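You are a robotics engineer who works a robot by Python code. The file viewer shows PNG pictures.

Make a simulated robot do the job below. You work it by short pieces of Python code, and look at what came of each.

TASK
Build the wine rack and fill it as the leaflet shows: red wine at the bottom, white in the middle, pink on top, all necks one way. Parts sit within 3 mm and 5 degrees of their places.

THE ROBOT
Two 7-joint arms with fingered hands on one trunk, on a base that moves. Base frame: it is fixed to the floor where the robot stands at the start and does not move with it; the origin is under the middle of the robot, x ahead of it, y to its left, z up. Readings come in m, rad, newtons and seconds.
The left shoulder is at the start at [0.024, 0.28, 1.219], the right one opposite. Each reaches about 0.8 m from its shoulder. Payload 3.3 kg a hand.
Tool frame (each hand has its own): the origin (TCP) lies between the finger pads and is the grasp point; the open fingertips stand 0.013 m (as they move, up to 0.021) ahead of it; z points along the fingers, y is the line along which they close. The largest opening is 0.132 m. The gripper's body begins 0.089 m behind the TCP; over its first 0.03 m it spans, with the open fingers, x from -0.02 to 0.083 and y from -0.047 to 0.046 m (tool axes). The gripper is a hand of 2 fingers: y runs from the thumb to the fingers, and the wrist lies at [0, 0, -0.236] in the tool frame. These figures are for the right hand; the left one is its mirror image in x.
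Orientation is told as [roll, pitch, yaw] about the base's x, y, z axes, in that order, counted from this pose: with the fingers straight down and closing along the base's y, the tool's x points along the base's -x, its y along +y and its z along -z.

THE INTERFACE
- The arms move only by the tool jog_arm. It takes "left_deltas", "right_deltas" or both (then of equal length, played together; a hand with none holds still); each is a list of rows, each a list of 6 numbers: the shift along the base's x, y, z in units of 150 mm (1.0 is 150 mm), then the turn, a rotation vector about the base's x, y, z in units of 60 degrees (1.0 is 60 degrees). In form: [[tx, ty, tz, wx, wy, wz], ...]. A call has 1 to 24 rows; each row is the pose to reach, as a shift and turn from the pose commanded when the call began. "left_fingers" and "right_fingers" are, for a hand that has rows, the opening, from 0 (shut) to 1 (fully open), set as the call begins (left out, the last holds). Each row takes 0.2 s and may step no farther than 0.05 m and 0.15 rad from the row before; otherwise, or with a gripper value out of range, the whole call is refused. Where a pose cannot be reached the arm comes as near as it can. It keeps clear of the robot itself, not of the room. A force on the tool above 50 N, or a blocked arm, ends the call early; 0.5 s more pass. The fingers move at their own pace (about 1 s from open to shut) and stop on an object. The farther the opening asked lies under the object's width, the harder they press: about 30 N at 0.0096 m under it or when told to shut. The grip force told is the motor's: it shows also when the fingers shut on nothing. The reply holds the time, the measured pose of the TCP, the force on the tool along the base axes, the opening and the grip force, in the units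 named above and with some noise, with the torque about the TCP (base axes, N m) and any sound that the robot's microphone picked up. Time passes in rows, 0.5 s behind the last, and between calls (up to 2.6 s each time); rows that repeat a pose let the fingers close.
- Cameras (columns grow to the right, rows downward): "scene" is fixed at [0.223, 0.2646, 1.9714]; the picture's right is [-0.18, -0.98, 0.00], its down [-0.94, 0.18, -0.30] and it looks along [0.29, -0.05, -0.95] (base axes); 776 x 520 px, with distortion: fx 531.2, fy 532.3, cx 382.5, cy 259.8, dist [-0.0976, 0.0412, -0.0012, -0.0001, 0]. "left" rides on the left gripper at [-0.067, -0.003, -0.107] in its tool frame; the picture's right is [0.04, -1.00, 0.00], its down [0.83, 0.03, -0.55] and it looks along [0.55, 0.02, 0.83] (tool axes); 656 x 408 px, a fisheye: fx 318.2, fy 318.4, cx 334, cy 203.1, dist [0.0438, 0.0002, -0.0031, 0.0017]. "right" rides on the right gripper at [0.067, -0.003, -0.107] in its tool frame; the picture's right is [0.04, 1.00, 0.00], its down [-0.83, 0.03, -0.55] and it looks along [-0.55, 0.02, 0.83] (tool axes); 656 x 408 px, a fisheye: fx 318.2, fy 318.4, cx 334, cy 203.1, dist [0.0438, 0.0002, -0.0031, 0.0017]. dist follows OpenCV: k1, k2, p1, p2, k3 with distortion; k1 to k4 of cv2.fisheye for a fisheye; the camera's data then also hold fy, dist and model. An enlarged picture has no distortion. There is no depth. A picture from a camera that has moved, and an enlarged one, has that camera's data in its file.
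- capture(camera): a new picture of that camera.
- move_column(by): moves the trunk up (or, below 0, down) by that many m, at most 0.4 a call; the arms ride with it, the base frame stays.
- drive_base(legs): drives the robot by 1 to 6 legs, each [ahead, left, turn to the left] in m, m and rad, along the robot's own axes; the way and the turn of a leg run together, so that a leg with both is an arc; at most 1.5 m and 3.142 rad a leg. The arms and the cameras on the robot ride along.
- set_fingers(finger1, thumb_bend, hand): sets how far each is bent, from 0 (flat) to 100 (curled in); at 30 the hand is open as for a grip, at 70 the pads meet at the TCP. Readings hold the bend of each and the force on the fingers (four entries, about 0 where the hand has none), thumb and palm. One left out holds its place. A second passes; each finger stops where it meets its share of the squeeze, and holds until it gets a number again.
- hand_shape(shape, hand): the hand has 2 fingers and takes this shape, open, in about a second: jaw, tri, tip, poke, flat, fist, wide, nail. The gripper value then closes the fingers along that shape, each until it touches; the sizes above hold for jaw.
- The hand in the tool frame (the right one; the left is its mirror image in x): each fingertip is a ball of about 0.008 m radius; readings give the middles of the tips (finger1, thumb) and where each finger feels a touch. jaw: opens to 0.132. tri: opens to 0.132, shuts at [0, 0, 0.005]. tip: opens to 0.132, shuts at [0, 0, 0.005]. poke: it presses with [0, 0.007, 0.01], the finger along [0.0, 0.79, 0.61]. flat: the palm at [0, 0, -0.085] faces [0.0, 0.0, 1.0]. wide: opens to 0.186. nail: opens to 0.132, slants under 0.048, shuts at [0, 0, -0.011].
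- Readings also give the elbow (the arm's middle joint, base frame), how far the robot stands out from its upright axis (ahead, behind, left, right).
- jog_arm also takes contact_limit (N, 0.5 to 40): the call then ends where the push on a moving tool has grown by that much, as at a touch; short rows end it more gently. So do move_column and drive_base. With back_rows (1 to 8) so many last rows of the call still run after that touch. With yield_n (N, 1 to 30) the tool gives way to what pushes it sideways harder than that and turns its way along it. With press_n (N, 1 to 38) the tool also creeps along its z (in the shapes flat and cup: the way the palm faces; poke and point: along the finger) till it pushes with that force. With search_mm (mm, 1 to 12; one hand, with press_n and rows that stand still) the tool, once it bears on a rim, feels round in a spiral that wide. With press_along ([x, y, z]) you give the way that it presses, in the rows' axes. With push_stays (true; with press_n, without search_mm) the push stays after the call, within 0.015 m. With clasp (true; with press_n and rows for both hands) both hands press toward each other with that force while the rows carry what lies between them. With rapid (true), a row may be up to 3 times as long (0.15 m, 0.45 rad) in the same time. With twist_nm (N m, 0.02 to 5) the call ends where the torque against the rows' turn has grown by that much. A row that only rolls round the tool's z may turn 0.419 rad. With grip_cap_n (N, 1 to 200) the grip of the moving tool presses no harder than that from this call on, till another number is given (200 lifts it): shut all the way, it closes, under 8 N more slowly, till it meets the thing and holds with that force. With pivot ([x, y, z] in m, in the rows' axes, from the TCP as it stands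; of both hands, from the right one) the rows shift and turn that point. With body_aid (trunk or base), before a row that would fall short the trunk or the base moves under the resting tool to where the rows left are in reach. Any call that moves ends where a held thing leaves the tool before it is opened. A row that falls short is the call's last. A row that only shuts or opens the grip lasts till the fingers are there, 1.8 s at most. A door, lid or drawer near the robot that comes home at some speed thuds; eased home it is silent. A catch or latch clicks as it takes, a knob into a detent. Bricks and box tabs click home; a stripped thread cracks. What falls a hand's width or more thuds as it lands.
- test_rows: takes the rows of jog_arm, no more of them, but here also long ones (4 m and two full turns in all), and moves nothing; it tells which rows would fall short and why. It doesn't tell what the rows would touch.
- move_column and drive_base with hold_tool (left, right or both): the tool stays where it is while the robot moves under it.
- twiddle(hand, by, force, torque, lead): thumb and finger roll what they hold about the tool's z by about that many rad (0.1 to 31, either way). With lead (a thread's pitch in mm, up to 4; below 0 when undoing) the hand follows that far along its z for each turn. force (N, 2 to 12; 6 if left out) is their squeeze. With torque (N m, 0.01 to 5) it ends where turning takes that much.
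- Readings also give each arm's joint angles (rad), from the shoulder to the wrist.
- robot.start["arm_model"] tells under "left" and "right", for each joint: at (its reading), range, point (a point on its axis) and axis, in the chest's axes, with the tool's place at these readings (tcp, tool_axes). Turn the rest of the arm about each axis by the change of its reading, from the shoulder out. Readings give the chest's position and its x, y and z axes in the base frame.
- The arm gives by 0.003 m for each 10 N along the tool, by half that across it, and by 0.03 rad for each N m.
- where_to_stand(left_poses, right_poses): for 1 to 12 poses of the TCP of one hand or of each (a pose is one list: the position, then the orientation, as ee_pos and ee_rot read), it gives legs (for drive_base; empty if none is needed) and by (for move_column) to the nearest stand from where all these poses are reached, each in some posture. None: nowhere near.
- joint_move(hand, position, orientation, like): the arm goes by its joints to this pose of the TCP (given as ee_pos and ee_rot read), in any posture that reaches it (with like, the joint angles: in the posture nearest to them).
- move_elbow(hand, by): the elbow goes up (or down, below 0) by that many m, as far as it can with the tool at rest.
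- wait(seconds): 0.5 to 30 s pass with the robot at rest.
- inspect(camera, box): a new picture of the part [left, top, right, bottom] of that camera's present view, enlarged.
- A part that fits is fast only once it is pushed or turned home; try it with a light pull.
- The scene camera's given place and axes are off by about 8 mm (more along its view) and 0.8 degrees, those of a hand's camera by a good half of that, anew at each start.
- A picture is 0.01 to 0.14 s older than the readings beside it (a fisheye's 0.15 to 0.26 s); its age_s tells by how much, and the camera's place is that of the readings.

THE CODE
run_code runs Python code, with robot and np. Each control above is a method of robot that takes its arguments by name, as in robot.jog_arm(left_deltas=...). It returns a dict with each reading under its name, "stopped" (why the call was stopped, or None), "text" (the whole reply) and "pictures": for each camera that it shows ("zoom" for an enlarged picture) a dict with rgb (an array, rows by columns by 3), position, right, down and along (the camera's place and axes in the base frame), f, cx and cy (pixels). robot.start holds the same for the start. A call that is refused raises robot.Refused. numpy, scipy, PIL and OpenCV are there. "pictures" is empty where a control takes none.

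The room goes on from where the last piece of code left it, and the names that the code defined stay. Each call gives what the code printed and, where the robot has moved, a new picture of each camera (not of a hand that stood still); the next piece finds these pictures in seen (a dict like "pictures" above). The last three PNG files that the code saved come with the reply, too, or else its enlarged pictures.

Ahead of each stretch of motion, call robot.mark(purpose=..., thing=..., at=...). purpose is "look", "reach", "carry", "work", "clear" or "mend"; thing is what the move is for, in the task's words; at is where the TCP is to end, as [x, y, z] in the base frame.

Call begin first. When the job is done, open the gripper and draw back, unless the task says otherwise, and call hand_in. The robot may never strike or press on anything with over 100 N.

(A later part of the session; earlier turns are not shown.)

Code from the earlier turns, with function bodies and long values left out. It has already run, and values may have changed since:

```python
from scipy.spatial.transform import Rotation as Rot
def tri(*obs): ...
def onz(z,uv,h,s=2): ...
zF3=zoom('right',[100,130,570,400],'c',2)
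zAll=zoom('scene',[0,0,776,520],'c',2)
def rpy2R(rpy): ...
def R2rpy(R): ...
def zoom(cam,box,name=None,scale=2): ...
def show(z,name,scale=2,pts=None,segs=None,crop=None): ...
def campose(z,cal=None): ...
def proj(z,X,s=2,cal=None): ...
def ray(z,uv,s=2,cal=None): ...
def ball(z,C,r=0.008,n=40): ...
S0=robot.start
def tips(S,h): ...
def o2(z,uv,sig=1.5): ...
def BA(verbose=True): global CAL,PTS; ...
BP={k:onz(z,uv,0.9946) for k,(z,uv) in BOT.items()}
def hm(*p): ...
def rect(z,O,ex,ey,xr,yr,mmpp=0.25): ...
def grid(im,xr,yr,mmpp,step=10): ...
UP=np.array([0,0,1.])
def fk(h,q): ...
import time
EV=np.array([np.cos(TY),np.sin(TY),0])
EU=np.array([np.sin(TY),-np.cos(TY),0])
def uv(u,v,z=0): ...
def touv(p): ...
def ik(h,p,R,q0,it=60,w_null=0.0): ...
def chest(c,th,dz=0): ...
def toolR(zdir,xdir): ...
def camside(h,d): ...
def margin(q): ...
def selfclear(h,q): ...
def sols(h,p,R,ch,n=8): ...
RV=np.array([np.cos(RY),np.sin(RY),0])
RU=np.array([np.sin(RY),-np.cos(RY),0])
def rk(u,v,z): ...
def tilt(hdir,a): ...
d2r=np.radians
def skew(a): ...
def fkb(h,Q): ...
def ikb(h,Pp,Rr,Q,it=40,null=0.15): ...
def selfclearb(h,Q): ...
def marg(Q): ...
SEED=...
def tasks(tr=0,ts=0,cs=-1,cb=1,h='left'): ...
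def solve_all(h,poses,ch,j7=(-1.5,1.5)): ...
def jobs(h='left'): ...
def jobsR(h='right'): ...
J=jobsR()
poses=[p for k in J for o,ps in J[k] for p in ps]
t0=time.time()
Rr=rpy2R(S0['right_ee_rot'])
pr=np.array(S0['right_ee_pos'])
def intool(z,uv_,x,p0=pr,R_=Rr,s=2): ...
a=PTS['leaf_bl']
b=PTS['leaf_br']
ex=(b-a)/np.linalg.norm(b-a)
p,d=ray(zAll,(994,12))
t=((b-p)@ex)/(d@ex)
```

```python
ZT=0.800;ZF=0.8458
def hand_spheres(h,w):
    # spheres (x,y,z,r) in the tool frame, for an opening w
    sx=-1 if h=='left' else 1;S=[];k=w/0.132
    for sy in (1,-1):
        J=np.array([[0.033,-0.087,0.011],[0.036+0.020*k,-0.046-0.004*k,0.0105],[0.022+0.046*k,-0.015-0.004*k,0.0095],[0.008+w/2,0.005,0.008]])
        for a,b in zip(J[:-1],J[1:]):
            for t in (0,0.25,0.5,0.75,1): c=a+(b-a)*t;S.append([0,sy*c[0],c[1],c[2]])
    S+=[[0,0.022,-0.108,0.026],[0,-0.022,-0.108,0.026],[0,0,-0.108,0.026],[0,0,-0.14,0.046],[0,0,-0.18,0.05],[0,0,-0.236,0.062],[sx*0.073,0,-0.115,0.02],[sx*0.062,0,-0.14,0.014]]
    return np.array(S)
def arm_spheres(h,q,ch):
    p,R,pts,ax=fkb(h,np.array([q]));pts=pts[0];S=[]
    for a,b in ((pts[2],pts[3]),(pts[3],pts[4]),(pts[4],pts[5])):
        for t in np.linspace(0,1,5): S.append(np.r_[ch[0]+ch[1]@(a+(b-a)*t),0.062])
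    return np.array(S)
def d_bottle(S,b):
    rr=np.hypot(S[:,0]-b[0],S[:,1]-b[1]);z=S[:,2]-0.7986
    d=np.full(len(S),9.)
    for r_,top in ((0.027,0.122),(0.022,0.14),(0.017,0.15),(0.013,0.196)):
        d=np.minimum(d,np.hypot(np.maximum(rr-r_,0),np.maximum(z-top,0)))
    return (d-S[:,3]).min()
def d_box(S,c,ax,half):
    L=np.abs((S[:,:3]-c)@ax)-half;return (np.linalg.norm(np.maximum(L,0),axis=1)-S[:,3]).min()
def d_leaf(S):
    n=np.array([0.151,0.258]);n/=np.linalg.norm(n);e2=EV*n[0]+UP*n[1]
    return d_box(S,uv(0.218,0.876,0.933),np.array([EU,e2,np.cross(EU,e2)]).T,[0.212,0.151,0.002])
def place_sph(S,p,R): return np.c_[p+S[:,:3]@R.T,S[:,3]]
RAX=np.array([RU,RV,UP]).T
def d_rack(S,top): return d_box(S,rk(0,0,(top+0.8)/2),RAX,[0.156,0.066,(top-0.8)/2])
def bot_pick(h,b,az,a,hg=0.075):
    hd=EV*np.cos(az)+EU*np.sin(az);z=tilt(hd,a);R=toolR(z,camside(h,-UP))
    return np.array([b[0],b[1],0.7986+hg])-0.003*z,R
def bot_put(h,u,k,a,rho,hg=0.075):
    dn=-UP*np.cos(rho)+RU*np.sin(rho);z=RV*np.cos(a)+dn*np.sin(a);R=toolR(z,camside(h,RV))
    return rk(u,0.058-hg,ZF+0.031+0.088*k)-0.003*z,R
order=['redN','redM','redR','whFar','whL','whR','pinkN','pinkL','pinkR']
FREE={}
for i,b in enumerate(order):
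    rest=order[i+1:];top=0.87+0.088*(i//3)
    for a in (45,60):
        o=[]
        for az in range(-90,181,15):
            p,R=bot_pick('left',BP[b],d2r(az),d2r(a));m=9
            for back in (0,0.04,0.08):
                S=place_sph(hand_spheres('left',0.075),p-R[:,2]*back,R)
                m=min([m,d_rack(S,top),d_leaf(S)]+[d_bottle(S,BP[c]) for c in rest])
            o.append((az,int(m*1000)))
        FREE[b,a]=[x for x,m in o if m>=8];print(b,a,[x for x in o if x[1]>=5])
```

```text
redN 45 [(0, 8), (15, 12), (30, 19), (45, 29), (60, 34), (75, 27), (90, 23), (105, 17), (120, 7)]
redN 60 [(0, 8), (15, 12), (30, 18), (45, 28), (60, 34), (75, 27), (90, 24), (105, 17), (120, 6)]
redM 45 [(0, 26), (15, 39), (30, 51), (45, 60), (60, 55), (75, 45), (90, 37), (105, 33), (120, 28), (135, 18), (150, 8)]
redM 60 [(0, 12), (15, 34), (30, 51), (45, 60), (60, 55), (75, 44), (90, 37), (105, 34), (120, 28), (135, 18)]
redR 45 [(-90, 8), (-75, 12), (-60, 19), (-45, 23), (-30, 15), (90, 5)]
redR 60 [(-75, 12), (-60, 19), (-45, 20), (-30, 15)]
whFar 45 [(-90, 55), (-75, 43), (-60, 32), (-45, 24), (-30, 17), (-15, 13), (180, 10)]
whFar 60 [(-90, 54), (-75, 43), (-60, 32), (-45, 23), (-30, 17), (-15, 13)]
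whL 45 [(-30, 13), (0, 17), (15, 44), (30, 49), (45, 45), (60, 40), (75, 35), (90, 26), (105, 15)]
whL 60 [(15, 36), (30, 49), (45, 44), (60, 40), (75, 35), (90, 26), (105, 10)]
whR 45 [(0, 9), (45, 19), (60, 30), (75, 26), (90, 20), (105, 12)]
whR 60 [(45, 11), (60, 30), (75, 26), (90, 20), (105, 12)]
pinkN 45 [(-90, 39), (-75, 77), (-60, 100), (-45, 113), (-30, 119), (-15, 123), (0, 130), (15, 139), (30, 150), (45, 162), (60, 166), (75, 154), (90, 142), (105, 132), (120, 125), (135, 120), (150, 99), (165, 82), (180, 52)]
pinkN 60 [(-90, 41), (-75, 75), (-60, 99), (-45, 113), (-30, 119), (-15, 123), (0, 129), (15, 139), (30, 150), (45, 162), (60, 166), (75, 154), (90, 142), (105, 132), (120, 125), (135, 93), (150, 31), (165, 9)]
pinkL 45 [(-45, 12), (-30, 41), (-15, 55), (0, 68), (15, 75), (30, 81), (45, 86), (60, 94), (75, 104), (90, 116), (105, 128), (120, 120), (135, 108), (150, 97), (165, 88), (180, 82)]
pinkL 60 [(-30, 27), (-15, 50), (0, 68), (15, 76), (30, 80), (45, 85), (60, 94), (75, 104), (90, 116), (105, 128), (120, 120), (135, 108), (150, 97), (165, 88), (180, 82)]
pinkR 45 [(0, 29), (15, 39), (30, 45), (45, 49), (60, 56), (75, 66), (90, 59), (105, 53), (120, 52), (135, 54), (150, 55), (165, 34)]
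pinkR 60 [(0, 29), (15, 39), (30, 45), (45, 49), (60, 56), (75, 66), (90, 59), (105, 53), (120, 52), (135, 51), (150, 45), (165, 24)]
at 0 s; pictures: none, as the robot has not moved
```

```python
from scipy.spatial.transform import Slerp
def dense(keys,dp=0.05,dr=0.2):
    out=[keys[0]]
    for (p0,R0_),(p1,R1) in zip(keys[:-1],keys[1:]):
        rv=Rot.from_matrix(R1@R0_.T).as_rotvec();n=int(max(1,np.ceil(np.linalg.norm(p1-p0)/dp),np.ceil(np.linalg.norm(rv)/dr)))
        out+=[(p0+(p1-p0)*t,Rot.from_rotvec(rv*t).as_matrix()@R0_) for t in np.arange(1,n+1)/n]
    return out
def simpath(h,path,chs,full=False,seeds=None):
    # path is tracked from its end (the rack) backwards, for many stands at once
    P0=np.array([c[0] for c in chs]);C=np.array([c[1] for c in chs])
    S=np.vstack([SEED[h][[0,1,4,6]]+[0,0,0,0,0,0,a] for a in (-1.5,1.5)]) if seeds is None else seeds;n=len(S)
    P0=np.repeat(P0,n,0);Ct=np.repeat(C,n,0).transpose(0,2,1);Q=np.tile(S,(len(chs),1));sc=np.full(len(Q),9.);hist=[];idx=np.arange(len(Q));SC=np.full(len(Q),-1.)
    for i,(p,R) in enumerate(path[::-1]):
        Qn,e=ikb(h,(Ct@(p-P0)[...,None])[...,0],Ct@R,Q,it=32 if i==0 else 9,null=0.15 if i==0 else 0.12)
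        s=np.where((e<3e-3)&(selfclearb(h,Qn)>0),marg(Qn),-1)
        if i: s=np.where(np.abs(Qn-Q).max(1)>0.8,-1,s)
        sc=np.minimum(sc,s);Q=Qn
        if full: hist.append((Q.copy(),s))
        else:
            k=sc>-0.5
            if not k.any(): return np.full(len(chs),-1.)
            Q,sc,P0,Ct,idx=Q[k],sc[k],P0[k],Ct[k],idx[k]
    if full: return sc,hist[::-1]
    SC[idx]=sc
    return SC.reshape(-1,n).max(1)
def rail_path(vp,vr,k,tr,cs,vvia,h='left',off=0.04):
    t=d2r(tr);Ra=toolR(tilt(EU,t),camside(h,cs*EU));Rb=toolR(tilt(RU,t),camside(h,cs*RU));zt=0.857+0.088*k;zc=max(1.06,zt+0.05)
    pb=rk(off,vr,zt)
    return dense([(uv(-0.46+off,vp,0.842),Ra),(uv(-0.46+off,max(vp,0.56),zc),Ra),(uv(-0.25,vvia,zc),Ra),(uv(0.05,vvia,zc),Rb),(pb+UP*(zc-zt),Rb),(pb,Rb)])
def side_path(pu,vp,ru,k,ts,cb,sg,vvia=0.76,h='left'):
    t=d2r(ts);Ra=toolR(tilt(-EU,t),camside(h,cb*EU));Rb=toolR(tilt(sg*RV,t),camside(h,-sg*cb*RV));zt=0.92+0.088*k;zc=max(1.10 if k<2 else 0,zt+0.05)
    Rm=Rot.from_rotvec(0.5*Rot.from_matrix(Rb@Ra.T).as_rotvec()).as_matrix()@Ra
    return dense([(uv(pu,vp,0.878),Ra),(uv(pu+0.03,vp-0.02,zc-0.05),Ra),(uv(-0.12,vvia,zc),Rm),(rk(ru,0,zc),Rb),(rk(ru,0,zt),Rb)])
G=[(th,cu,cv,dz) for th in (25,35,45,55,65) for cu in (-0.03,0.03,0.09,0.14) for cv in (0.16,0.2,0.245) for dz in (0.0,0.07,0.14,0.21)]
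CH=[chest((g[1],g[2]),d2r(g[0]),g[3]) for g in G]
t0=time.time();SCR={}
for tr in (0,15):
    for k,vps in ((0,(0.45,0.486)),(1,(0.522,0.558)),(2,(0.594,0.63))):
        s=np.minimum(simpath('left',rail_path(vps[0],0.038,k,tr,-1,0.72),CH),simpath('left',rail_path(vps[1],-0.038,k,tr,-1,0.72),CH));SCR[tr,k]=s
        print(tr,k,[(G[i],round(float(s[i]),2)) for i in np.argsort(-s)[:5]])
print(time.time()-t0)
```

```text
0 0 [((45, 0.14, 0.16, 0.21), 0.0), ((25, -0.03, 0.16, 0.0), -1.0), ((25, -0.03, 0.16, 0.14), -1.0), ((25, -0.03, 0.16, 0.07), -1.0), ((25, -0.03, 0.2, 0.0), -1.0)]
0 1 [((45, 0.09, 0.2, 0.21), 0.0), ((45, 0.14, 0.245, 0.21), 0.0), ((25, -0.03, 0.16, 0.14), -1.0), ((25, -0.03, 0.16, 0.0), -1.0), ((25, -0.03, 0.2, 0.0), -1.0)]
0 2 [((25, -0.03, 0.16, 0.0), -1.0), ((25, -0.03, 0.16, 0.07), -1.0), ((25, -0.03, 0.16, 0.14), -1.0), ((25, -0.03, 0.16, 0.21), -1.0), ((25, -0.03, 0.2, 0.0), -1.0)]
15 0 [((45, 0.03, 0.16, 0.14), 0.0), ((25, -0.03, 0.16, 0.0), -1.0), ((25, -0.03, 0.16, 0.14), -1.0), ((25, -0.03, 0.16, 0.07), -1.0), ((25, -0.03, 0.2, 0.0), -1.0)]
15 1 [((25, -0.03, 0.16, 0.0), -1.0), ((25, -0.03, 0.16, 0.07), -1.0), ((25, -0.03, 0.16, 0.14), -1.0), ((25, -0.03, 0.16, 0.21), -1.0), ((25, -0.03, 0.2, 0.0), -1.0)]
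15 2 [((25, 0.03, 0.2, 0.21), 0.03), ((25, 0.09, 0.245, 0.21), 0.01), ((25, 0.03, 0.245, 0.21), 0.0), ((25, -0.03, 0.16, 0.0), -1.0), ((25, -0.03, 0.2, 0.0), -1.0)]
20.97082543373108
at 0 s; pictures: none, as the robot has not moved
```

```python
def showsim(h,path,ch,seeds=None,step=1):
    sc,hist=simpath(h,path,[ch],True,seeds)
    ok=np.array([s for Q,s in hist]);b=np.lexsort(((ok>-1).sum(0),sc))[-1]
    for i in range(0,len(path),step): print(touv(path[i][0]).round(2),hist[i][0][b].round(2),round(hist[i][1][b],2))
showsim('left',rail_path(0.45,0.038,0,0,-1,0.72),chest((0.06,0.2),d2r(45),0.14))
```

```text
[-0.42  0.45  0.84] [ 1.64  2.57 -2.57  1.69 -0.54 -0.14 -1.79] -1.0
[-0.42  0.47  0.89] [ 1.45  2.53 -2.56  1.81 -0.5  -0.1  -1.63] 0.01
[-0.42  0.49  0.93] [ 1.31  2.53 -2.38  1.91 -0.58 -0.05 -1.54] 0.04
[-0.42  0.52  0.97] [ 1.21  2.56 -2.17  1.98 -0.71  0.01 -1.47] 0.01
[-0.42  0.54  1.02] [ 1.14  2.57 -1.96  2.01 -0.85  0.1  -1.41] -1.0
[-0.42  0.56  1.06] [ 1.11  2.57 -1.76  2.01 -1.    0.2  -1.37] -1.0
[-0.39  0.59  1.06] [ 1.14  2.52 -1.65  2.06 -1.09  0.15 -1.22] 0.05
[-0.35  0.62  1.06] [ 1.16  2.4  -1.56  2.09 -1.16  0.13 -1.06] 0.17
[-0.32  0.66  1.06] [ 1.18  2.26 -1.48  2.09 -1.25  0.11 -0.93] 0.22
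[-0.28  0.69  1.06] [ 1.24  2.1  -1.41  2.04 -1.36  0.09 -0.82] 0.11
[-0.25  0.72  1.06] [ 1.34  1.93 -1.4   1.96 -1.47  0.06 -0.75] -1.0
[-0.2   0.72  1.06] [ 1.64  1.81 -1.55  2.04 -1.47  0.02 -0.55] -1.0
[-0.15  0.72  1.06] [ 2.15  1.67 -1.99  2.08 -1.47  0.02 -0.35] -1.0
[-0.1   0.72  1.06] [ 2.29  1.48 -2.28  2.09 -1.47  0.04 -0.16] -1.0
[-0.05  0.72  1.06] [ 2.16  1.28 -2.25  2.07 -1.39  0.08 -0.01] 0.08
[0.   0.72 1.06] [ 2.07  1.1  -2.2   2.   -1.31  0.11  0.11] 0.16
[0.05 0.72 1.06] [ 2.    0.93 -2.15  1.89 -1.26  0.15  0.19] 0.2
[0.09 0.71 1.06] [ 1.94  0.8  -2.09  1.83 -1.26  0.17  0.26] 0.21
[0.13 0.7  1.06] [ 1.89  0.68 -2.03  1.74 -1.27  0.19  0.31] 0.2
[0.17 0.69 1.06] [ 1.85  0.55 -1.98  1.62 -1.29  0.2   0.32] 0.18
[0.21 0.68 1.06] [ 1.8   0.42 -1.93  1.47 -1.32  0.22  0.31] 0.15
[0.24 0.67 1.06] [ 1.76  0.28 -1.89  1.27 -1.36  0.24  0.26] 0.11
[0.24 0.67 1.02] [ 1.65  0.27 -1.86  1.22 -1.33  0.15  0.23] 0.13
[0.24 0.67 0.98] [ 1.55  0.26 -1.85  1.14 -1.29  0.08  0.17] 0.18
[0.24 0.67 0.94] [ 1.45  0.22 -1.86  1.04 -1.23  0.04  0.11] 0.24
[0.24 0.67 0.9 ] [ 1.36  0.17 -1.89  0.9  -1.15  0.04  0.04] 0.32
[0.24 0.67 0.86] [ 1.27  0.08 -1.96  0.69 -1.06  0.1  -0.04] 0.24
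at 0 s; pictures: none, as the robot has not moved
```

```python
def slerp(Ra,Rb,t): return Rot.from_rotvec(t*Rot.from_matrix(Rb@Ra.T).as_rotvec()).as_matrix()@Ra
def bot_path(h,b,az,a,u,k,rho):
    p0,Ra=bot_pick(h,BP[b],d2r(az),d2r(a));p1,Rb=bot_put(h,u,k,d2r(a),d2r(rho));zc=max(1.09,p1[2]+0.06)
    return dense([(p0,Ra),(np.r_[p0[:2],1.07],Ra),(np.r_[p1[:2],zc],Rb),(p1,Rb)],0.06,0.25)
def put_rail(h,vr,k,tr):
    s=1 if h=='left' else -1;Rb=toolR(tilt(s*RU,d2r(abs(tr))),camside(h,(-s if tr>=0 else s)*RU));z=0.857+0.088*k
    return dense([(rk(-s*0.04,vr,max(1.06,z+0.05)),Rb),(rk(-s*0.04,vr,z),Rb)],0.08)
def put_side(h,k,ts,cb):
    s=1 if h=='left' else -1;Rb=toolR(tilt(RV,d2r(ts)),camside(h,cb*RV));z=0.92+0.088*k
    return dense([(rk(-s*0.135,0,max(1.1,z+0.05)),Rb),(rk(-s*0.135,0,z),Rb)],0.08)
G=[(th,cu,cv,dz) for th in (0,10,20) for cu in (0.08,0.14) for cv in (0.17,0.23) for dz in (0.0,0.1)]
CH=[chest((g[1],g[2]),d2r(g[0]),g[3]) for g in G]
def rep(name,s): print(name.ljust(26),' '.join('%3d'%(100*x) if x>-0.5 else '  .' for x in s))
for i in range(4): print(''.ljust(26),' '.join('%3d'%(g[i]*(1 if i==0 else 100)) for g in G))
t0=time.time()
for k in (0,2):
    for tr in (0,15,30): rep('L rail back k%d t%d'%(k,tr),simpath('left',put_rail('left',0.038,k,tr),CH))
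    for tr in (0,15): rep('R rail front k%d t%d'%(k,tr),simpath('right',put_rail('right',-0.038,k,tr),CH))
    for cb in (1,-1):
        rep('L side k%d cb%d'%(k,cb),simpath('left',put_side('left',k,0,cb),CH))
        rep('L side k%d t20 cb%d'%(k,cb),simpath('left',put_side('left',k,20,cb),CH))
        rep('R side k%d t30 cb%d'%(k,cb),simpath('right',put_side('right',k,30,cb),CH))
for h,b,az,u,k in (('right','redR',-45,0.08,0),('left','redN',60,0,0),('left','redM',45,-0.08,0),('right','whFar',-45,0.08,1),('left','whL',45,0,1),('left','whR',60,-0.08,1),('left','pinkN',60,0.08,2),('right','pinkN',-75,0.08,2),('left','pinkL',30,0,2),('left','pinkR',45,-0.08,2)):
    for a,rho in ((45,0),(55,0),(55,20 if h=='left' else -10)):
        rep('%s %s a%d r%d'%(h[0],b,a,rho),simpath(h,bot_path(h,b,az,a,u,k,rho),CH))
print(time.time()-t0)
```

```text
0   0   0   0   0   0   0   0  10  10  10  10  10  10  10  10  20  20  20  20  20  20  20  20
                             8   8   8   8  14  14  14  14   8   8   8   8  14  14  14  14   8   8   8   8  14  14  14  14
                            17  17  23  23  17  17  23  23  17  17  23  23  17  17  23  23  17  17  23  23  17  17  23  23
                             0  10   0  10   0  10   0  10   0  10   0  10   0  10   0  10   0  10   0  10   0  10   0  10
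L rail back k0 t0            .   .   .   .   .   .   .   .   .   .   .   .   .   .  20  11   5   .  23  17  19  17  24  22
L rail back k0 t15           .   .   .   .   3   .  26  14  15   .  30  23  39  24  41  42  38  40  40  41  36  42  38  41
L rail back k0 t30          10   .  32  18  35 -13  49  42  47  23  51  50  48  48  51  54  50  55  52  51  50  53  52  53
R rail front k0 t0          24  23  27  26  25  22  30  26  24  19  29  25  10   .  24  20   .   .  20  13   .   .   3   .
R rail front k0 t15         36  41  37  41  41  42  43  42  39  38  42  42  37  27  44  42  19   .  40  33   3   .  28  19
L side k0 cb1                .   .  12  12  14  20  28  24  24  27  35  32  29  28  34  33  28  28  34  33  23  26  28  30
L side k0 t20 cb1           15  13  15  14  25  20  28  21  29  22  26  22  30  25  33  26  27  23  30  27  25  22  16  16
R side k0 t30 cb1           22  25  14  13  26  23  19  18  32  36  30  29  32  31  32  25  40  44  37  38  36  37  35  31
L side k0 cb-1               .   .  12  12  14  19  27  24  24  21  28  25  22  22  27  26  22  23  27  26  19  21  24  25
L side k0 t20 cb-1          16  13  15  14  25  20  28  21  23  18  26  19  25  21  29  23  24  20  27  22  23  20  16  16
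R side k0 t30 cb-1          22  24  14  13  26  23  19  18  31  34  29  28  32  30  32  25  38  41  36  36  35  35  35  30
L rail back k2 t0            .   .   .   .   .   .   .   .   .   .   .   .   .   6  18  25   .  16  22  29  24  33  36  38
L rail back k2 t15           .   .   2   4   5   9  25  29  15  21  32  34  39  42  51  48  43  44  50  49  44  45  47  48
L rail back k2 t30          18  18  35  36  39  41  55  56  51  54  61  59  53  57  59  60  55  57  60  59  54  57  52  53
R rail front k2 t0          34  37  37  40  37  38  42  43  26  32  41  42   8  15  28  29   .   0  20  23   .   .   2   6
R rail front k2 t15         43  44  44  47  47  45  51  49  40  42  49  46  37  41  54  49  19  23  43  45   6   8  29  31
L side k2 cb1                .   .   6  16   5  21  28  36  15  30  32  38  25  33  38  38  27  34  37  41  26  33  31  39
L side k2 t20 cb1           12  17  21  18  33  35  35  35  32  33  33  31  37  37  32  37  34  36  30  37  29  34  25  16
R side k2 t30 cb1           28  33  19  13  33  36  24  18  39  43  36  36  40  43  39  40  46  51  44  48  42  44  45  46
L side k2 cb-1               .   .   6  16   5  21  28  36  15  30  32  38  25  32  32  37  27  32  32  37  24  29  27  34
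L side k2 t20 cb-1          13  17  21  18  33  35  35  35  32  33  33  32  31  34  32  36  29  32  30  35  26  30  25  16
R side k2 t30 cb-1          28  33  19  13  33  36  24  18  38  43  35  36  40  43  38  40  45  50  43  47  42  44  44  46
r redR a45 r0               12   .   .   .   6   .   .   .  17  12   4   .   .   0   .   .   7  10   1   6   .   .   .   .
r redR a55 r0               23  15   .   .  10  12   .   .  26  24   .   .   6   7   .   .  17  20   .   .   .   .   .   .
r redR a55 r-10             25  18   .   .  12  13   .   .  26  30   .   .   7   9   .   .  17  21   .   .   .   .   .   .
l redN a45 r0                .   .   .   .   .   .   .   .   .   .   .   .   .   .   .   .   .   .   .   .   .   .   .   .
l redN a55 r0                .   .   .   .   .   .   .   .   .   .   .   .   .   .   .   .   .   .   .   .   .   .   .   .
l redN a55 r20               .   .   .   .   0   4   .   .   .   .   .   .   .   .   .   .   .   .   .   .   .   .   .   .
l redM a45 r0                .   .   .   .   1   .   .   .   .   .   .   .   .   .   .   .   .   .   .   .   .   .   .   .
l redM a55 r0                .   .   .   .  11   0   .   0   .   0   .   .   .   .   .   .   .   .   .   .   .   .   .   .
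l redM a55 r20              11  11   .   .  18  19   .   .   .   0   .   .   .   1   .   .   .   .   .   .   .   .   .   .
r whFar a45 r0              12  14   .   .  22  15   .   1  35  27   7  11  33  20  18  13  42   1  29  26  35  28  29  16
r whFar a55 r0              27  26   0   1  33  26  11  12  37  34  22  23  36  30  32  27  43 -21  41  35  33  23  34  28
r whFar a55 r-10            25  26   .   .  31  32   5   6  45  48  20  21  44  43  26  27  53 -21  41  43  48  24  46  42
l whL a45 r0                 .   .   .   .   .   .   .   .   .   .   .   .   .   .   .   .   .   .   .   .   .   .   .   .
l whL a55 r0                 .   .   .   .   .   .   .   .   .   .   .   .   1   2   .   .   .   .   .   .   .   .   .   .
l whL a55 r20                3   4   .   .  21  18   8  10  14  12   0   4  25  23   .   2   0  11   .   .   .   0   .   .
l whR a45 r0                 .   .   .   .   0   2   .   .   .   .   .   .   4   3   .   .   0   .   .   .   8   4   .   .
l whR a55 r0                 .   .   .   .  11  11   .   0   5   5   .   .  20  17   .   2   6  13   .   .   7  16   .   .
l whR a55 r20               24  21  12  13  37  36  22  23  25  24   0   9  27  27   1   3   6  13   .   .   6   6   .   .
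l pinkN a45 r0               .   .   .   .   .   .   .   .   .   .   .   .   .   .   .   .   .   .   .   .   .   .   .   .
l pinkN a55 r0               .   .   .   .   .   .   .   .   .   .   .   .   .   .   .   .   .   .   .   .   .   .   .   .
l pinkN a55 r20              .   .   .   .   .   .   .   .   .   .   .   .   .   .   .   .   .   .   .   .   .   .   .   .
r pinkN a45 r0              12  13   .   .   7   7   .   0  15  16   .   .   .   .   .   .   3   3   .   .   .   .   .   .
r pinkN a55 r0              28  27   .   .  19  18   .   .  28  28   .   .   8   6   .   .  15  15   .   .   .   .   .   .
r pinkN a55 r-10            25  25   .   .  20  20   .   .  28  28   .   .   8   7   .   .  15  16   .   .   .   .   .   .
l pinkL a45 r0               .   .   .   .   .   3   .   .   .   .   .   .   .   .   .   .   .   .   .   .   5   .   .   .
l pinkL a55 r0               .   .   .   .   .   0   .   .   .   .   .   .   4   1   .   .   0   .   .   .   9  11   .   .
l pinkL a55 r20              2   3   .   .  22  21  15   8  16  14   7   0  33  27   .  11  23  22   .   0  11  15   .   .
l pinkR a45 r0               .   .   .   .   7   0   .   .   0   .   .   .  14   4   .   .   8   0   .   .   .   7   .   .
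l pinkR a55 r0               .   .   .   .  16  10   .   1  10   5   .   .  27  19   .   6  22  15   .   2  28  26   .   3
l pinkR a55 r20             28  24   .  11  44  39   .  26  36  31   .  13  30  30   .   8  26  24   .   2   9   9   .   .
7.662085056304932
at 0 s; pictures: none, as the robot has not moved
```

```python
G=[(th,cu,cv,dz) for th in (-10,5,20) for cu in (-0.25,-0.15,-0.05) for cv in (0.1,0.16,0.22) for dz in (0.0,)]
CH=[chest((g[1],g[2]),d2r(g[0]),g[3]) for g in G]
for i in range(4): print(''.ljust(26),' '.join('%3d'%(g[i]*(1 if i==0 else 100)) for g in G))
t0=time.time()
for h,b,azs,u,k in (('right','redN',(0,15),-0.08,0),('right','redM',(0,),0,0),('right','redR',(-45,-30),0.08,0),('right','whL',(-30,0,15),-0.08,1),('right','whR',(0,),0,1),('right','whFar',(-15,-45),0.08,1),('right','pinkN',(-30,),-0.08,2),('right','pinkR',(0,),0,2),('right','pinkL',(-30,0),0.08,2)):
  for az in azs:
    for a,rho in ((45,0),(55,0)):
        rep('%s %s az%d a%d r%d'%(h[0],b,az,a,rho),simpath(h,bot_path(h,b,az,a,u,k,rho),CH))
print(time.time()-t0)
```

```text
-10 -10 -10 -10 -10 -10 -10 -10 -10   5   5   5   5   5   5   5   5   5  20  20  20  20  20  20  20  20  20
                           -25 -25 -25 -15 -15 -15  -5  -5  -5 -25 -25 -25 -15 -15 -15  -5  -5  -5 -25 -25 -25 -15 -15 -15  -5  -5  -5
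                            10  16  22  10  16  22  10  16  22  10  16  22  10  16  22  10  16  22  10  16  22  10  16  22  10  16  22
                             0   0   0   0   0   0   0   0   0   0   0   0   0   0   0   0   0   0   0   0   0   0   0   0   0   0   0
r redN az0 a45 r0            .   .   .   .   .   .   .   .   .   .   .   .   .   .   .   .   .   .   .   .   .   .   .   .   .   .   .
r redN az0 a55 r0            .   .   .   .   .   .   .   .   .   .   .   .   .   .   .   .   .   .   .   .   .   .   .   .   .   .   .
r redN az15 a45 r0           .   .   .   .   .   .   .   .   .   .   .   .   .   .   .   .   .   .   .   .   .   .   .   .   .   .   .
r redN az15 a55 r0           .   .   .   .   .   .   .   .   .   .   .   .   .   .   .   .   .   .   .   .   .   .   .   .   .   .   .
r redM az0 a45 r0            .   .   .   .   .   .   .   .   .   .   .   .   .   .   .   .   .   .   0   .   .   .   .   .   .   .   .
r redM az0 a55 r0            .   .   .   .   .   .   .   .   .   .   .   .   .   .   .   .   .   .   3   .   .   .   .   .   .   .   .
r redR az-45 a45 r0          .   .   .   0   .   .   8   .   .   8   .   .  19   9   .  29  26   0  22  13   3  27  21  12  33  37  31
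r redR az-45 a55 r0          .   .   .   .   .   .   7   .   .  11   6   .  30   4   .  30  16   .  19  17  11  32  31  10  36  38  19
r redR az-30 a45 r0          .   .   .   .   .   .   8   .   .   8   .   .  19   5   .  30  25   .  22  13   3  27  21  10  33  35  23
r redR az-30 a55 r0          .   .   .   .   .   .   .   .   .  11   .   .  19   .   .  32   4   .  19  17   0  32  24   .  40  38   .
r whL az-30 a45 r0          10   .   .  14   .   .  21   .   .  36  28   3  34  20   .   .  11   2  24  42  35   .  17  24   .   .   .
r whL az-30 a55 r0           5   .   .  17   1   .  28   9   .  36  26  16  36  31   7  14  20  14  38  45  42   7  28  34   .   .   1
r whL az0 a45 r0             .   .   .   .   .   .   .   .   .   0   .   .   2   .   .   .   .   .   4   .   .   .   .   .   .   .   .
r whL az0 a55 r0             .   .   .   .   .   .   .   .   .   .   .   .   .   .   .   .   .   .  12   .   .   .   .   .   .   .   .
r whL az15 a45 r0            .   .   .   .   .   .   .   .   .   0   .   .   .   .   .   .   .   .   .   .   .   .   .   .   .   .   .
r whL az15 a55 r0            .   .   .   .   .   .   .   .   .   .   .   .   .   .   .   .   .   .   .   .   .   .   .   .   .   .   .
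r whR az0 a45 r0             .   .   .   .   .   .   .   .   .   0   .   .   2   .   .   3   .   .   3   .   .   0   .   .   .   .   .
r whR az0 a55 r0             .   .   .   .   .   .   .   .   .   .   .   .   .   .   .   .   .   .  17   .   .  11   .   .   0   .   .
r whFar az-15 a45 r0         .   5   .  16  18   .  14   .   .   .   .   .  11  26  20  43  27   0   .   .   .   . -22  27 -11  50  34
r whFar az-15 a55 r0         .  -4   .   2   .   1  11   .   .   .   .   3  24  27  13  37  29  14   .   .   .   . -19  40  12  49  43
r whFar az-45 a45 r0         .   .   .   .   .   .  13   .   .   .   .   .   .   .  -5 -23  27   0   .   .   .   .   .   .   .   .  22
r whFar az-45 a55 r0         .   .   .   .   .   1  11   0   .   .   .   .   .   . -23   .  29  14   .   .   .   .   .   .   .   .  10
r pinkN az-30 a45 r0         .   .   .   .   .   .   .   .   .   .   .   .   7   .   .   7   .   .  22   .   .  35  10   .   8   .   .
r pinkN az-30 a55 r0         .   .   .   .   .   .   .   .   .   .   .   .   .   .   .   .   .   .  11   .   .  22   .   .  12   .   .
r pinkR az0 a45 r0           .   .   .   .   .   .   .   .   .   .   .   .   .   .   .   .   .   .   .   3   .   .   0   .   .   .   .
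r pinkR az0 a55 r0           .   .   .   .   .   .   .   .   .   .   .   .   .   .   .   .   .   .   1   .   .   .   .   .   .   .   .
r pinkL az-30 a45 r0         .   .   .   7   .   .   .   .   .   .   6   4   .   .  18   .   .   .   .   .  13   .   .   .   .   .   .
r pinkL az-30 a55 r0         .   .   .   0   .   .   .   1   .   .  10   6   .  15  13   .   .   .   .   .  17   .   .   .   .   .   .
r pinkL az0 a45 r0           .   .   .   .   .   .   .   .   .   .   .   .   .   .   .   .   .   .   .   .   .   .   .   .   .   .   .
r pinkL az0 a55 r0           .   .   .   .   .   .   .   .   .   .   .   .   .   .   .   .   .   .   .   .   .   .   .   .   .   .   .
7.3911285400390625
at 0 s; pictures: none, as the robot has not moved
```

```python
print('R redM az0');showsim('right',bot_path('right','redM',-5,45,0,0,0),chest((-0.15,0.1),d2r(5),0),step=2)
print('R redR');showsim('right',bot_path('right','redR',-45,45,0,0,0),chest((-0.15,0.1),d2r(5),0),step=2)
print('L redM');showsim('left',bot_path('left','redM',45,45,0,0,0),chest((0.14,0.12),d2r(5),0),step=2)
print('L redN');showsim('left',bot_path('left','redN',60,45,0,0,0),chest((0.14,0.12),d2r(5),0),step=2)
print('L redM');showsim('left',bot_path('left','redM',45,45,0,0,0),chest((0.25,0.1),d2r(0),0),step=2)
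```

```text
R redM az0
[-0.18  0.56  0.88] [ 1.56 -0.4  -2.05  1.29 -1.11 -0.69  1.57] -1.0
[-0.18  0.56  0.97] [ 1.9  -0.4  -1.97  1.47 -1.2  -0.44  1.75] -1.0
[-0.18  0.56  1.07] [ 2.13 -0.36 -1.8   1.49 -1.28 -0.24  1.7 ] 0.04
[-0.12  0.57  1.07] [ 2.14 -0.15 -1.82  1.71 -1.27 -0.28  1.23] 0.2
[-0.06  0.57  1.08] [ 2.12  0.05 -1.82  1.86 -1.27 -0.33  0.69] 0.2
[-0.    0.58  1.08] [ 2.09  0.26 -1.8   1.97 -1.28 -0.37  0.09] 0.19
[0.06 0.59 1.08] [ 2.04  0.48 -1.75  2.02 -1.28 -0.39 -0.56] 0.19
[0.12 0.6  1.09] [ 2.    0.69 -1.71  2.02 -1.25 -0.38 -1.26] 0.22
[0.18 0.6  1.09] [ 1.97  0.87 -1.68  1.97 -1.18 -0.34 -1.98] 0.28
[0.21 0.61 1.04] [ 1.84  0.97 -1.72  1.95 -1.02 -0.42 -2.4 ] 0.45
[0.21 0.61 0.93] [ 1.57  0.97 -1.82  1.89 -0.65 -0.59 -2.62] 0.38
R redR
[-0.02  0.54  0.88] [ 1.35  0.68 -1.82  1.92 -0.42 -0.45  0.01] 0.59
[-0.02  0.54  0.97] [ 1.62  0.71 -1.73  2.07 -0.7  -0.37  0.32] 0.44
[-0.02  0.54  1.07] [ 1.87  0.7  -1.63  2.1  -0.9  -0.17  0.55] 0.41
[0.02 0.55 1.07] [ 1.96  0.71 -1.68  1.98 -0.99 -0.    0.03] 0.48
[0.06 0.56 1.08] [ 2.05  0.69 -1.74  1.9  -1.08  0.06 -0.47] 0.39
[0.1  0.57 1.08] [ 2.1   0.7  -1.8   1.87 -1.14  0.02 -0.97] 0.33
[0.14 0.59 1.08] [ 2.13  0.75 -1.84  1.89 -1.15 -0.08 -1.46] 0.31
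[0.19 0.6  1.09] [ 2.13  0.85 -1.89  1.93 -1.09 -0.21 -2.  ] 0.37
[0.21 0.61 1.04] [ 2.    0.95 -1.96  1.96 -0.9  -0.39 -2.35] 0.55
[0.21 0.61 0.93] [ 1.74  0.93 -2.08  1.89 -0.55 -0.56 -2.55] 0.46
L redM
[-0.18  0.56  0.88] [ 1.64  1.42 -2.23  1.92 -0.24  0.04 -0.31] 0.34
[-0.18  0.56  0.97] [ 1.96  1.55 -2.08  2.07 -0.67  0.09 -0.17] 0.44
[-0.18  0.56  1.07] [ 2.21  1.53 -1.89  2.09 -1.02  0.23  0.  ] 0.42
[-0.11  0.57  1.07] [ 2.22  1.21 -1.9   2.16 -1.04  0.11 -0.09] 0.35
[-0.04  0.58  1.08] [ 2.23  0.82 -1.89  2.14 -1.1   0.03 -0.18] 0.36
[0.03 0.59 1.08] [ 2.23  0.42 -1.87  2.   -1.19  0.   -0.36] 0.27
[0.1  0.59 1.08] [ 2.22  0.06 -1.85  1.77 -1.31 -0.02 -0.66] 0.16
[0.17 0.6  1.09] [ 2.17 -0.26 -1.83  1.44 -1.42 -0.09 -1.1 ] 0.05
[0.21 0.61 1.04] [ 1.96 -0.4  -1.83  1.25 -1.47 -0.32 -1.33] -1.0
[0.21 0.61 0.93] [ 1.55 -0.4  -1.77  1.11 -1.47 -0.74 -1.46] 0.0
L redN
[-0.18  0.45  0.88] [ 1.94  1.73 -2.45  2.08 -0.51  0.2  -0.68] 0.12
[-0.18  0.45  0.97] [ 2.12  1.86 -2.07  2.24 -0.99  0.29 -0.47] 0.27
[-0.18  0.45  1.07] [ 2.33  1.8  -1.79  2.28 -1.28  0.5  -0.22] 0.18
[-0.1   0.48  1.07] [ 2.32  1.34 -1.85  2.38 -1.13  0.29 -0.18] 0.13
[-0.03  0.52  1.08] [ 2.28  0.82 -1.83  2.3  -1.14  0.14 -0.22] 0.21
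[0.05 0.55 1.08] [ 2.26  0.34 -1.81  2.07 -1.24  0.08 -0.43] 0.23
[0.13 0.58 1.09] [ 2.22 -0.06 -1.81  1.71 -1.37  0.   -0.82] 0.1
[0.21 0.61 1.09] [ 2.13 -0.4  -1.83  1.25 -1.45 -0.15 -1.36] 0.0
[0.21 0.61 0.98] [ 1.76 -0.4  -1.8   1.2  -1.47 -0.52 -1.36] -1.0
[0.21 0.61 0.88] [ 1.43 -0.4  -1.86  1.02 -1.33 -0.8  -1.54] -1.0
L redM
[-0.18  0.56  0.88] [ 1.54  1.3  -2.08  1.45 -0.32  0.46 -0.43] 0.49
[-0.18  0.56  0.97] [ 1.86  1.4  -2.01  1.57 -0.7   0.46 -0.43] 0.56
[-0.18  0.56  1.07] [ 2.12  1.38 -1.92  1.55 -1.04  0.51 -0.41] 0.43
[-0.11  0.57  1.07] [ 2.17  1.21 -1.92  1.75 -1.06  0.33 -0.54] 0.41
[-0.04  0.58  1.08] [ 2.19  0.97 -1.92  1.88 -1.09  0.16 -0.65] 0.38
[0.03 0.59 1.08] [ 2.2   0.66 -1.91  1.91 -1.14  0.03 -0.76] 0.33
[0.1  0.59 1.08] [ 2.2   0.33 -1.9   1.85 -1.22 -0.07 -0.93] 0.25
[0.17 0.6  1.09] [ 2.18  0.03 -1.88  1.71 -1.31 -0.17 -1.2 ] 0.16
[0.21 0.61 1.04] [ 2.01 -0.12 -1.88  1.62 -1.36 -0.37 -1.34] 0.1
[0.21 0.61 0.93] [ 1.71 -0.14 -1.97  1.52 -1.3  -0.64 -1.38] 0.17
at 0 s; pictures: none, as the robot has not moved
```

```python
G=[(th,cu,cv,dz) for th in (-10,-20,-30,-40) for cu in (-0.32,-0.26) for cv in (0.2,0.25) for dz in (0.02,0.12)]
CH=[chest((g[1],g[2]),d2r(g[0]),g[3]) for g in G]
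def head():
    for i in range(4): print(''.ljust(26),' '.join('%3d'%(g[i]*(1 if i==0 else 100)) for g in G))
head();t0=time.time()
for k,vp,vr in ((0,0.63,0.038),(1,0.522,-0.038),(2,0.45,0.038),(0,0.45,0.038),(2,0.63,-0.038)):
    for tr,cs in ((0,1),(-15,1),(-15,-1),(-30,-1)):
        rep('rail k%d %.2f t%d c%d'%(k,vp,tr,cs),simpath('right',rail_path(vp,vr,k,tr,cs,0.68,h='right'),CH))
for pu,vp,ru,k in ((-0.38,0.805,-0.135,0),(-0.38,0.733,-0.135,2),(-0.541,0.805,0.135,0),(-0.541,0.733,0.135,2)):
    for ts,cb,sg in ((0,1,1),(0,1,-1),(0,-1,1),(0,-1,-1),(20,1,1),(20,-1,1),(20,1,-1),(20,-1,-1),(35,-1,1),(35,-1,-1)):
        s=simpath('right',side_path(pu,vp,ru,k,ts,cb,sg,0.72,h='right'),CH)
        if s.max()>0.05: rep('sd %.2f k%d t%d c%d s%d'%(pu,k,ts,cb,sg),s)
print(time.time()-t0)
```

```text
-10 -10 -10 -10 -10 -10 -10 -10 -20 -20 -20 -20 -20 -20 -20 -20 -30 -30 -30 -30 -30 -30 -30 -30 -40 -40 -40 -40 -40 -40 -40 -40
                           -32 -32 -32 -32 -26 -26 -26 -26 -32 -32 -32 -32 -26 -26 -26 -26 -32 -32 -32 -32 -26 -26 -26 -26 -32 -32 -32 -32 -26 -26 -26 -26
                            20  20  25  25  20  20  25  25  20  20  25  25  20  20  25  25  20  20  25  25  20  20  25  25  20  20  25  25  20  20  25  25
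                             2  12   2  12   2  12   2  12   2  12   2  12   2  12   2  12   2  12   2  12   2  12   2  12   2  12   2  12   2  12   2  12
rail k0 0.63 t0 c1           .   .   .   .   .   .   .   .   .   .   .   .   .   .   .   .   .   .   .   .   .   .   .   .   .   .   .   .   .   .   .   .
rail k0 0.63 t-15 c1         .   .   .   .   .   .   .   .   .   .   .   .   .   .   .   .   .   .   .   .   .   .   .   .   .   .   .   .   .   .   .   .
rail k0 0.63 t-15 c-1        .   .   .   .   .   .   .   .   .   .   .   .   .   .   .   .   .   .   .   .   .   .   .   .   .   .   .   .   .   .   .   .
rail k0 0.63 t-30 c-1        .   .   .   .   .   .   .   .   .   .   .   .   .   .   .   .   .   .   .   .   .   .   .   .   .   .   .   .   .   .   .   .
rail k1 0.52 t0 c1           .   .   .   .   .   .   .   .   .   .   .   .   .   .   .   .   .   .   .   .   .   .   .   .   .   .   .   .   .   .   .   .
rail k1 0.52 t-15 c1         .   .   .   .   .   .   .   .   .   .   .   .   .   .   .   .   .   .   .   .   .   .   .   .   .   .   .   .   .   .   .   .
rail k1 0.52 t-15 c-1        .   .   .   .   .   .   .   .   .   .   .   .   .   .   .   .   .   .   .   .   .   .   .   .   .   .   .   .   .   .   .   .
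rail k1 0.52 t-30 c-1        .   .   .   .   .   .   .   .   .   .   .   .   .   .   .   .   .   .   .   .   .   .   .   .   .   .   .   .   .   .   .   .
rail k2 0.45 t0 c1           .   .   .   .   .   .   .   .   .   .   .   .   .   .   .   .   .   .   .   .   .   .   .   .   .   .   .   .   .   .   .   .
rail k2 0.45 t-15 c1         .   .   .   .   .   .   .   .   .   .   .   .   .   .   .   .   .   .   .   .   .   .   .   .   .   .   .   .   .   .   .   .
rail k2 0.45 t-15 c-1        .   .   .   .   .   .   .   .   .   .   .   .   .   .   .   .   .   .   .   .   .   .   .   .   .   .   .   .   .   .   .   .
rail k2 0.45 t-30 c-1        .   .   .   .   .   .   .   .   .   .   .   .   .   .   .   .   .   .   .   .   .   .   .   .   .   .   .   .   .   .   .   .
rail k0 0.45 t0 c1           .   .   .   .   .   .   .   .   .   .   .   .   .   .   .   .   .   .   .   .   .   .   .   .   .   .   .   .   .   .   .   .
rail k0 0.45 t-15 c1         .   .   .   .   .   .   .   .   .   .   .   .   .   .   .   .   .   .   .   .   .   .   .   .   .   .   .   .   .   .   .   .
rail k0 0.45 t-15 c-1        .   .   .   .   .   .   .   .   .   .   .   .   .   .   .   .   .   .   .   .   .   .   .   .   .   .   .   .   .   .   .   .
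rail k0 0.45 t-30 c-1        .   .   .   .   .   .   .   .   .   .   .   .   .   .   .   .   .   .   .   .   .   .   .   .   .   .   .   .   .   .   .   .
rail k2 0.63 t0 c1           .   .   .   .   .   .   .   .   .   .   .   .   .   .   .   .   .   .   .   .   .   .   .   .   .   .   .   .   .   .   .   .
rail k2 0.63 t-15 c1         .   .   .   .   .   .   .   .   .   .   .   .   .   .   .   .   .   .   .   .   .   .   .   .   .   .   .   .   .   .   .   .
rail k2 0.63 t-15 c-1        .   .   .   .   .   .   .   .   .   .   .   .   .   .   .   .   .   .   .   .   .   .   .   .   .   .   .   .   .   .   .   .
rail k2 0.63 t-30 c-1        .   .   .   .   .   .   .   .   .   .   .   .   .   .   .   .   .   .   .   .   .   .   .   .   .   .   .   .   .   .   .   .
15.771823167800903
at 0 s; pictures: none, as the robot has not moved
```

```python
showsim('right',rail_path(0.522,-0.038,1,-15,1,0.68,h='right'),chest((-0.3,0.22),d2r(-20),0.1))
showsim('right',rail_path(0.522,-0.038,1,-15,-1,0.68,h='right'),chest((-0.3,0.2),d2r(-10),0.1),step=2)
```

```text
[-0.42  0.52  0.84] [ 1.35 -0.06 -2.07  1.47 -0.81 -0.26  0.26] 0.34
[-0.42  0.53  0.89] [ 1.47 -0.04 -2.02  1.57 -0.88 -0.22  0.35] 0.37
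[-0.42  0.54  0.93] [ 1.57 -0.01 -1.96  1.66 -0.94 -0.16  0.41] 0.39
[-0.42  0.54  0.97] [ 1.67  0.02 -1.9   1.71 -1.   -0.08  0.46] 0.42
[-0.42  0.55  1.02] [ 1.76  0.05 -1.82  1.74 -1.07  0.01  0.48] 0.4
[-0.42  0.56  1.06] [ 1.84  0.07 -1.75  1.74 -1.13  0.11  0.48] 0.33
[-0.39  0.58  1.06] [ 1.83  0.2  -1.74  1.8  -1.15  0.1   0.41] 0.31
[-0.35  0.61  1.06] [ 1.82  0.33 -1.73  1.84 -1.18  0.1   0.32] 0.29
[-0.32  0.63  1.06] [ 1.8   0.46 -1.72  1.86 -1.2   0.12  0.21] 0.26
[-0.28  0.66  1.06] [ 1.79  0.57 -1.71  1.84 -1.24  0.13  0.08] 0.23
[-0.25  0.68  1.06] [ 1.77  0.67 -1.68  1.8  -1.27  0.15 -0.06] 0.19
[-0.2   0.68  1.06] [ 1.74  0.83 -1.64  1.88 -1.32  0.16 -0.15] 0.14
[-0.15  0.68  1.06] [ 1.71  0.99 -1.58  1.93 -1.38  0.17 -0.27] 0.08
[-0.1   0.68  1.06] [ 1.67  1.13 -1.51  1.93 -1.45  0.19 -0.42] 0.02
[-0.05  0.68  1.06] [ 1.61  1.26 -1.42  1.9  -1.47  0.21 -0.59] -1.0
[-0.    0.68  1.06] [ 1.46  1.36 -1.23  1.82 -1.47  0.22 -0.79] -1.0
[0.05 0.68 1.06] [ 1.2   1.42 -0.89  1.68 -1.47  0.2  -1.02] -1.0
[0.09 0.66 1.06] [ 0.65  1.53 -0.38  1.68 -1.47  0.24 -1.13] -1.0
[0.13 0.64 1.06] [ 0.54  1.73 -0.54  1.67 -1.46  0.38 -1.24] 0.0
[0.17 0.63 1.06] [ 0.66  1.82 -0.75  1.6  -1.41  0.45 -1.37] 0.05
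[0.21 0.61 1.06] [ 0.74  1.86 -0.89  1.49 -1.43  0.49 -1.55] 0.04
[0.25 0.59 1.06] [ 0.81  1.86 -0.98  1.31 -1.47  0.49 -1.76] -1.0
[0.25 0.59 1.02] [ 1.27  1.79 -1.37  1.26 -1.47  0.35 -1.8 ] -1.0
[0.25 0.59 0.98] [ 1.54  1.76 -1.72  1.24 -1.45  0.33 -1.81] 0.02
[0.25 0.59 0.94] [ 1.57  1.73 -1.94  1.22 -1.26  0.39 -1.78] 0.2
[-0.42  0.52  0.84] [ 1.03 -0.17 -1.51  1.04 -1.12 -0.47  2.75] 0.23
[-0.42  0.54  0.93] [ 1.22 -0.15 -1.41  1.21 -1.35 -0.39  2.97] 0.03
[-0.42  0.55  1.02] [ 1.43 -0.16 -1.33  1.26 -1.47 -0.23  3.  ] -1.0
[-0.39  0.58  1.06] [ 1.59 -0.03 -1.39  1.34 -1.47 -0.04  3.  ] -1.0
[-0.32  0.63  1.06] [ 1.75  0.19 -1.67  1.45 -1.26  0.19  3.  ] -1.0
[-0.25  0.68  1.06] [ 1.85  0.33 -1.89  1.41 -1.11  0.35  2.89] 0.11
[-0.15  0.68  1.06] [ 1.92  0.61 -1.98  1.58 -1.1   0.37  2.75] 0.25
[-0.05  0.68  1.06] [ 1.99  0.84 -2.08  1.58 -1.15  0.43  2.49] 0.32
[0.05 0.68 1.06] [ 2.06  0.98 -2.21  1.42 -1.23  0.51  2.13] 0.24
[0.13 0.64 1.06] [ 2.17  1.16 -2.3   1.38 -1.34  0.5   1.88] 0.12
[0.21 0.61 1.06] [ 2.28  1.27 -2.42  1.19 -1.47  0.51  1.54] -1.0
[0.25 0.59 1.02] [ 2.02  1.32 -2.24  1.01 -1.47  0.47  1.34] -1.0
[0.25 0.59 0.94] [ 1.69  1.3  -2.18  1.   -1.17  0.55  1.44] 0.29
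at 0 s; pictures: none, as the robot has not moved
```

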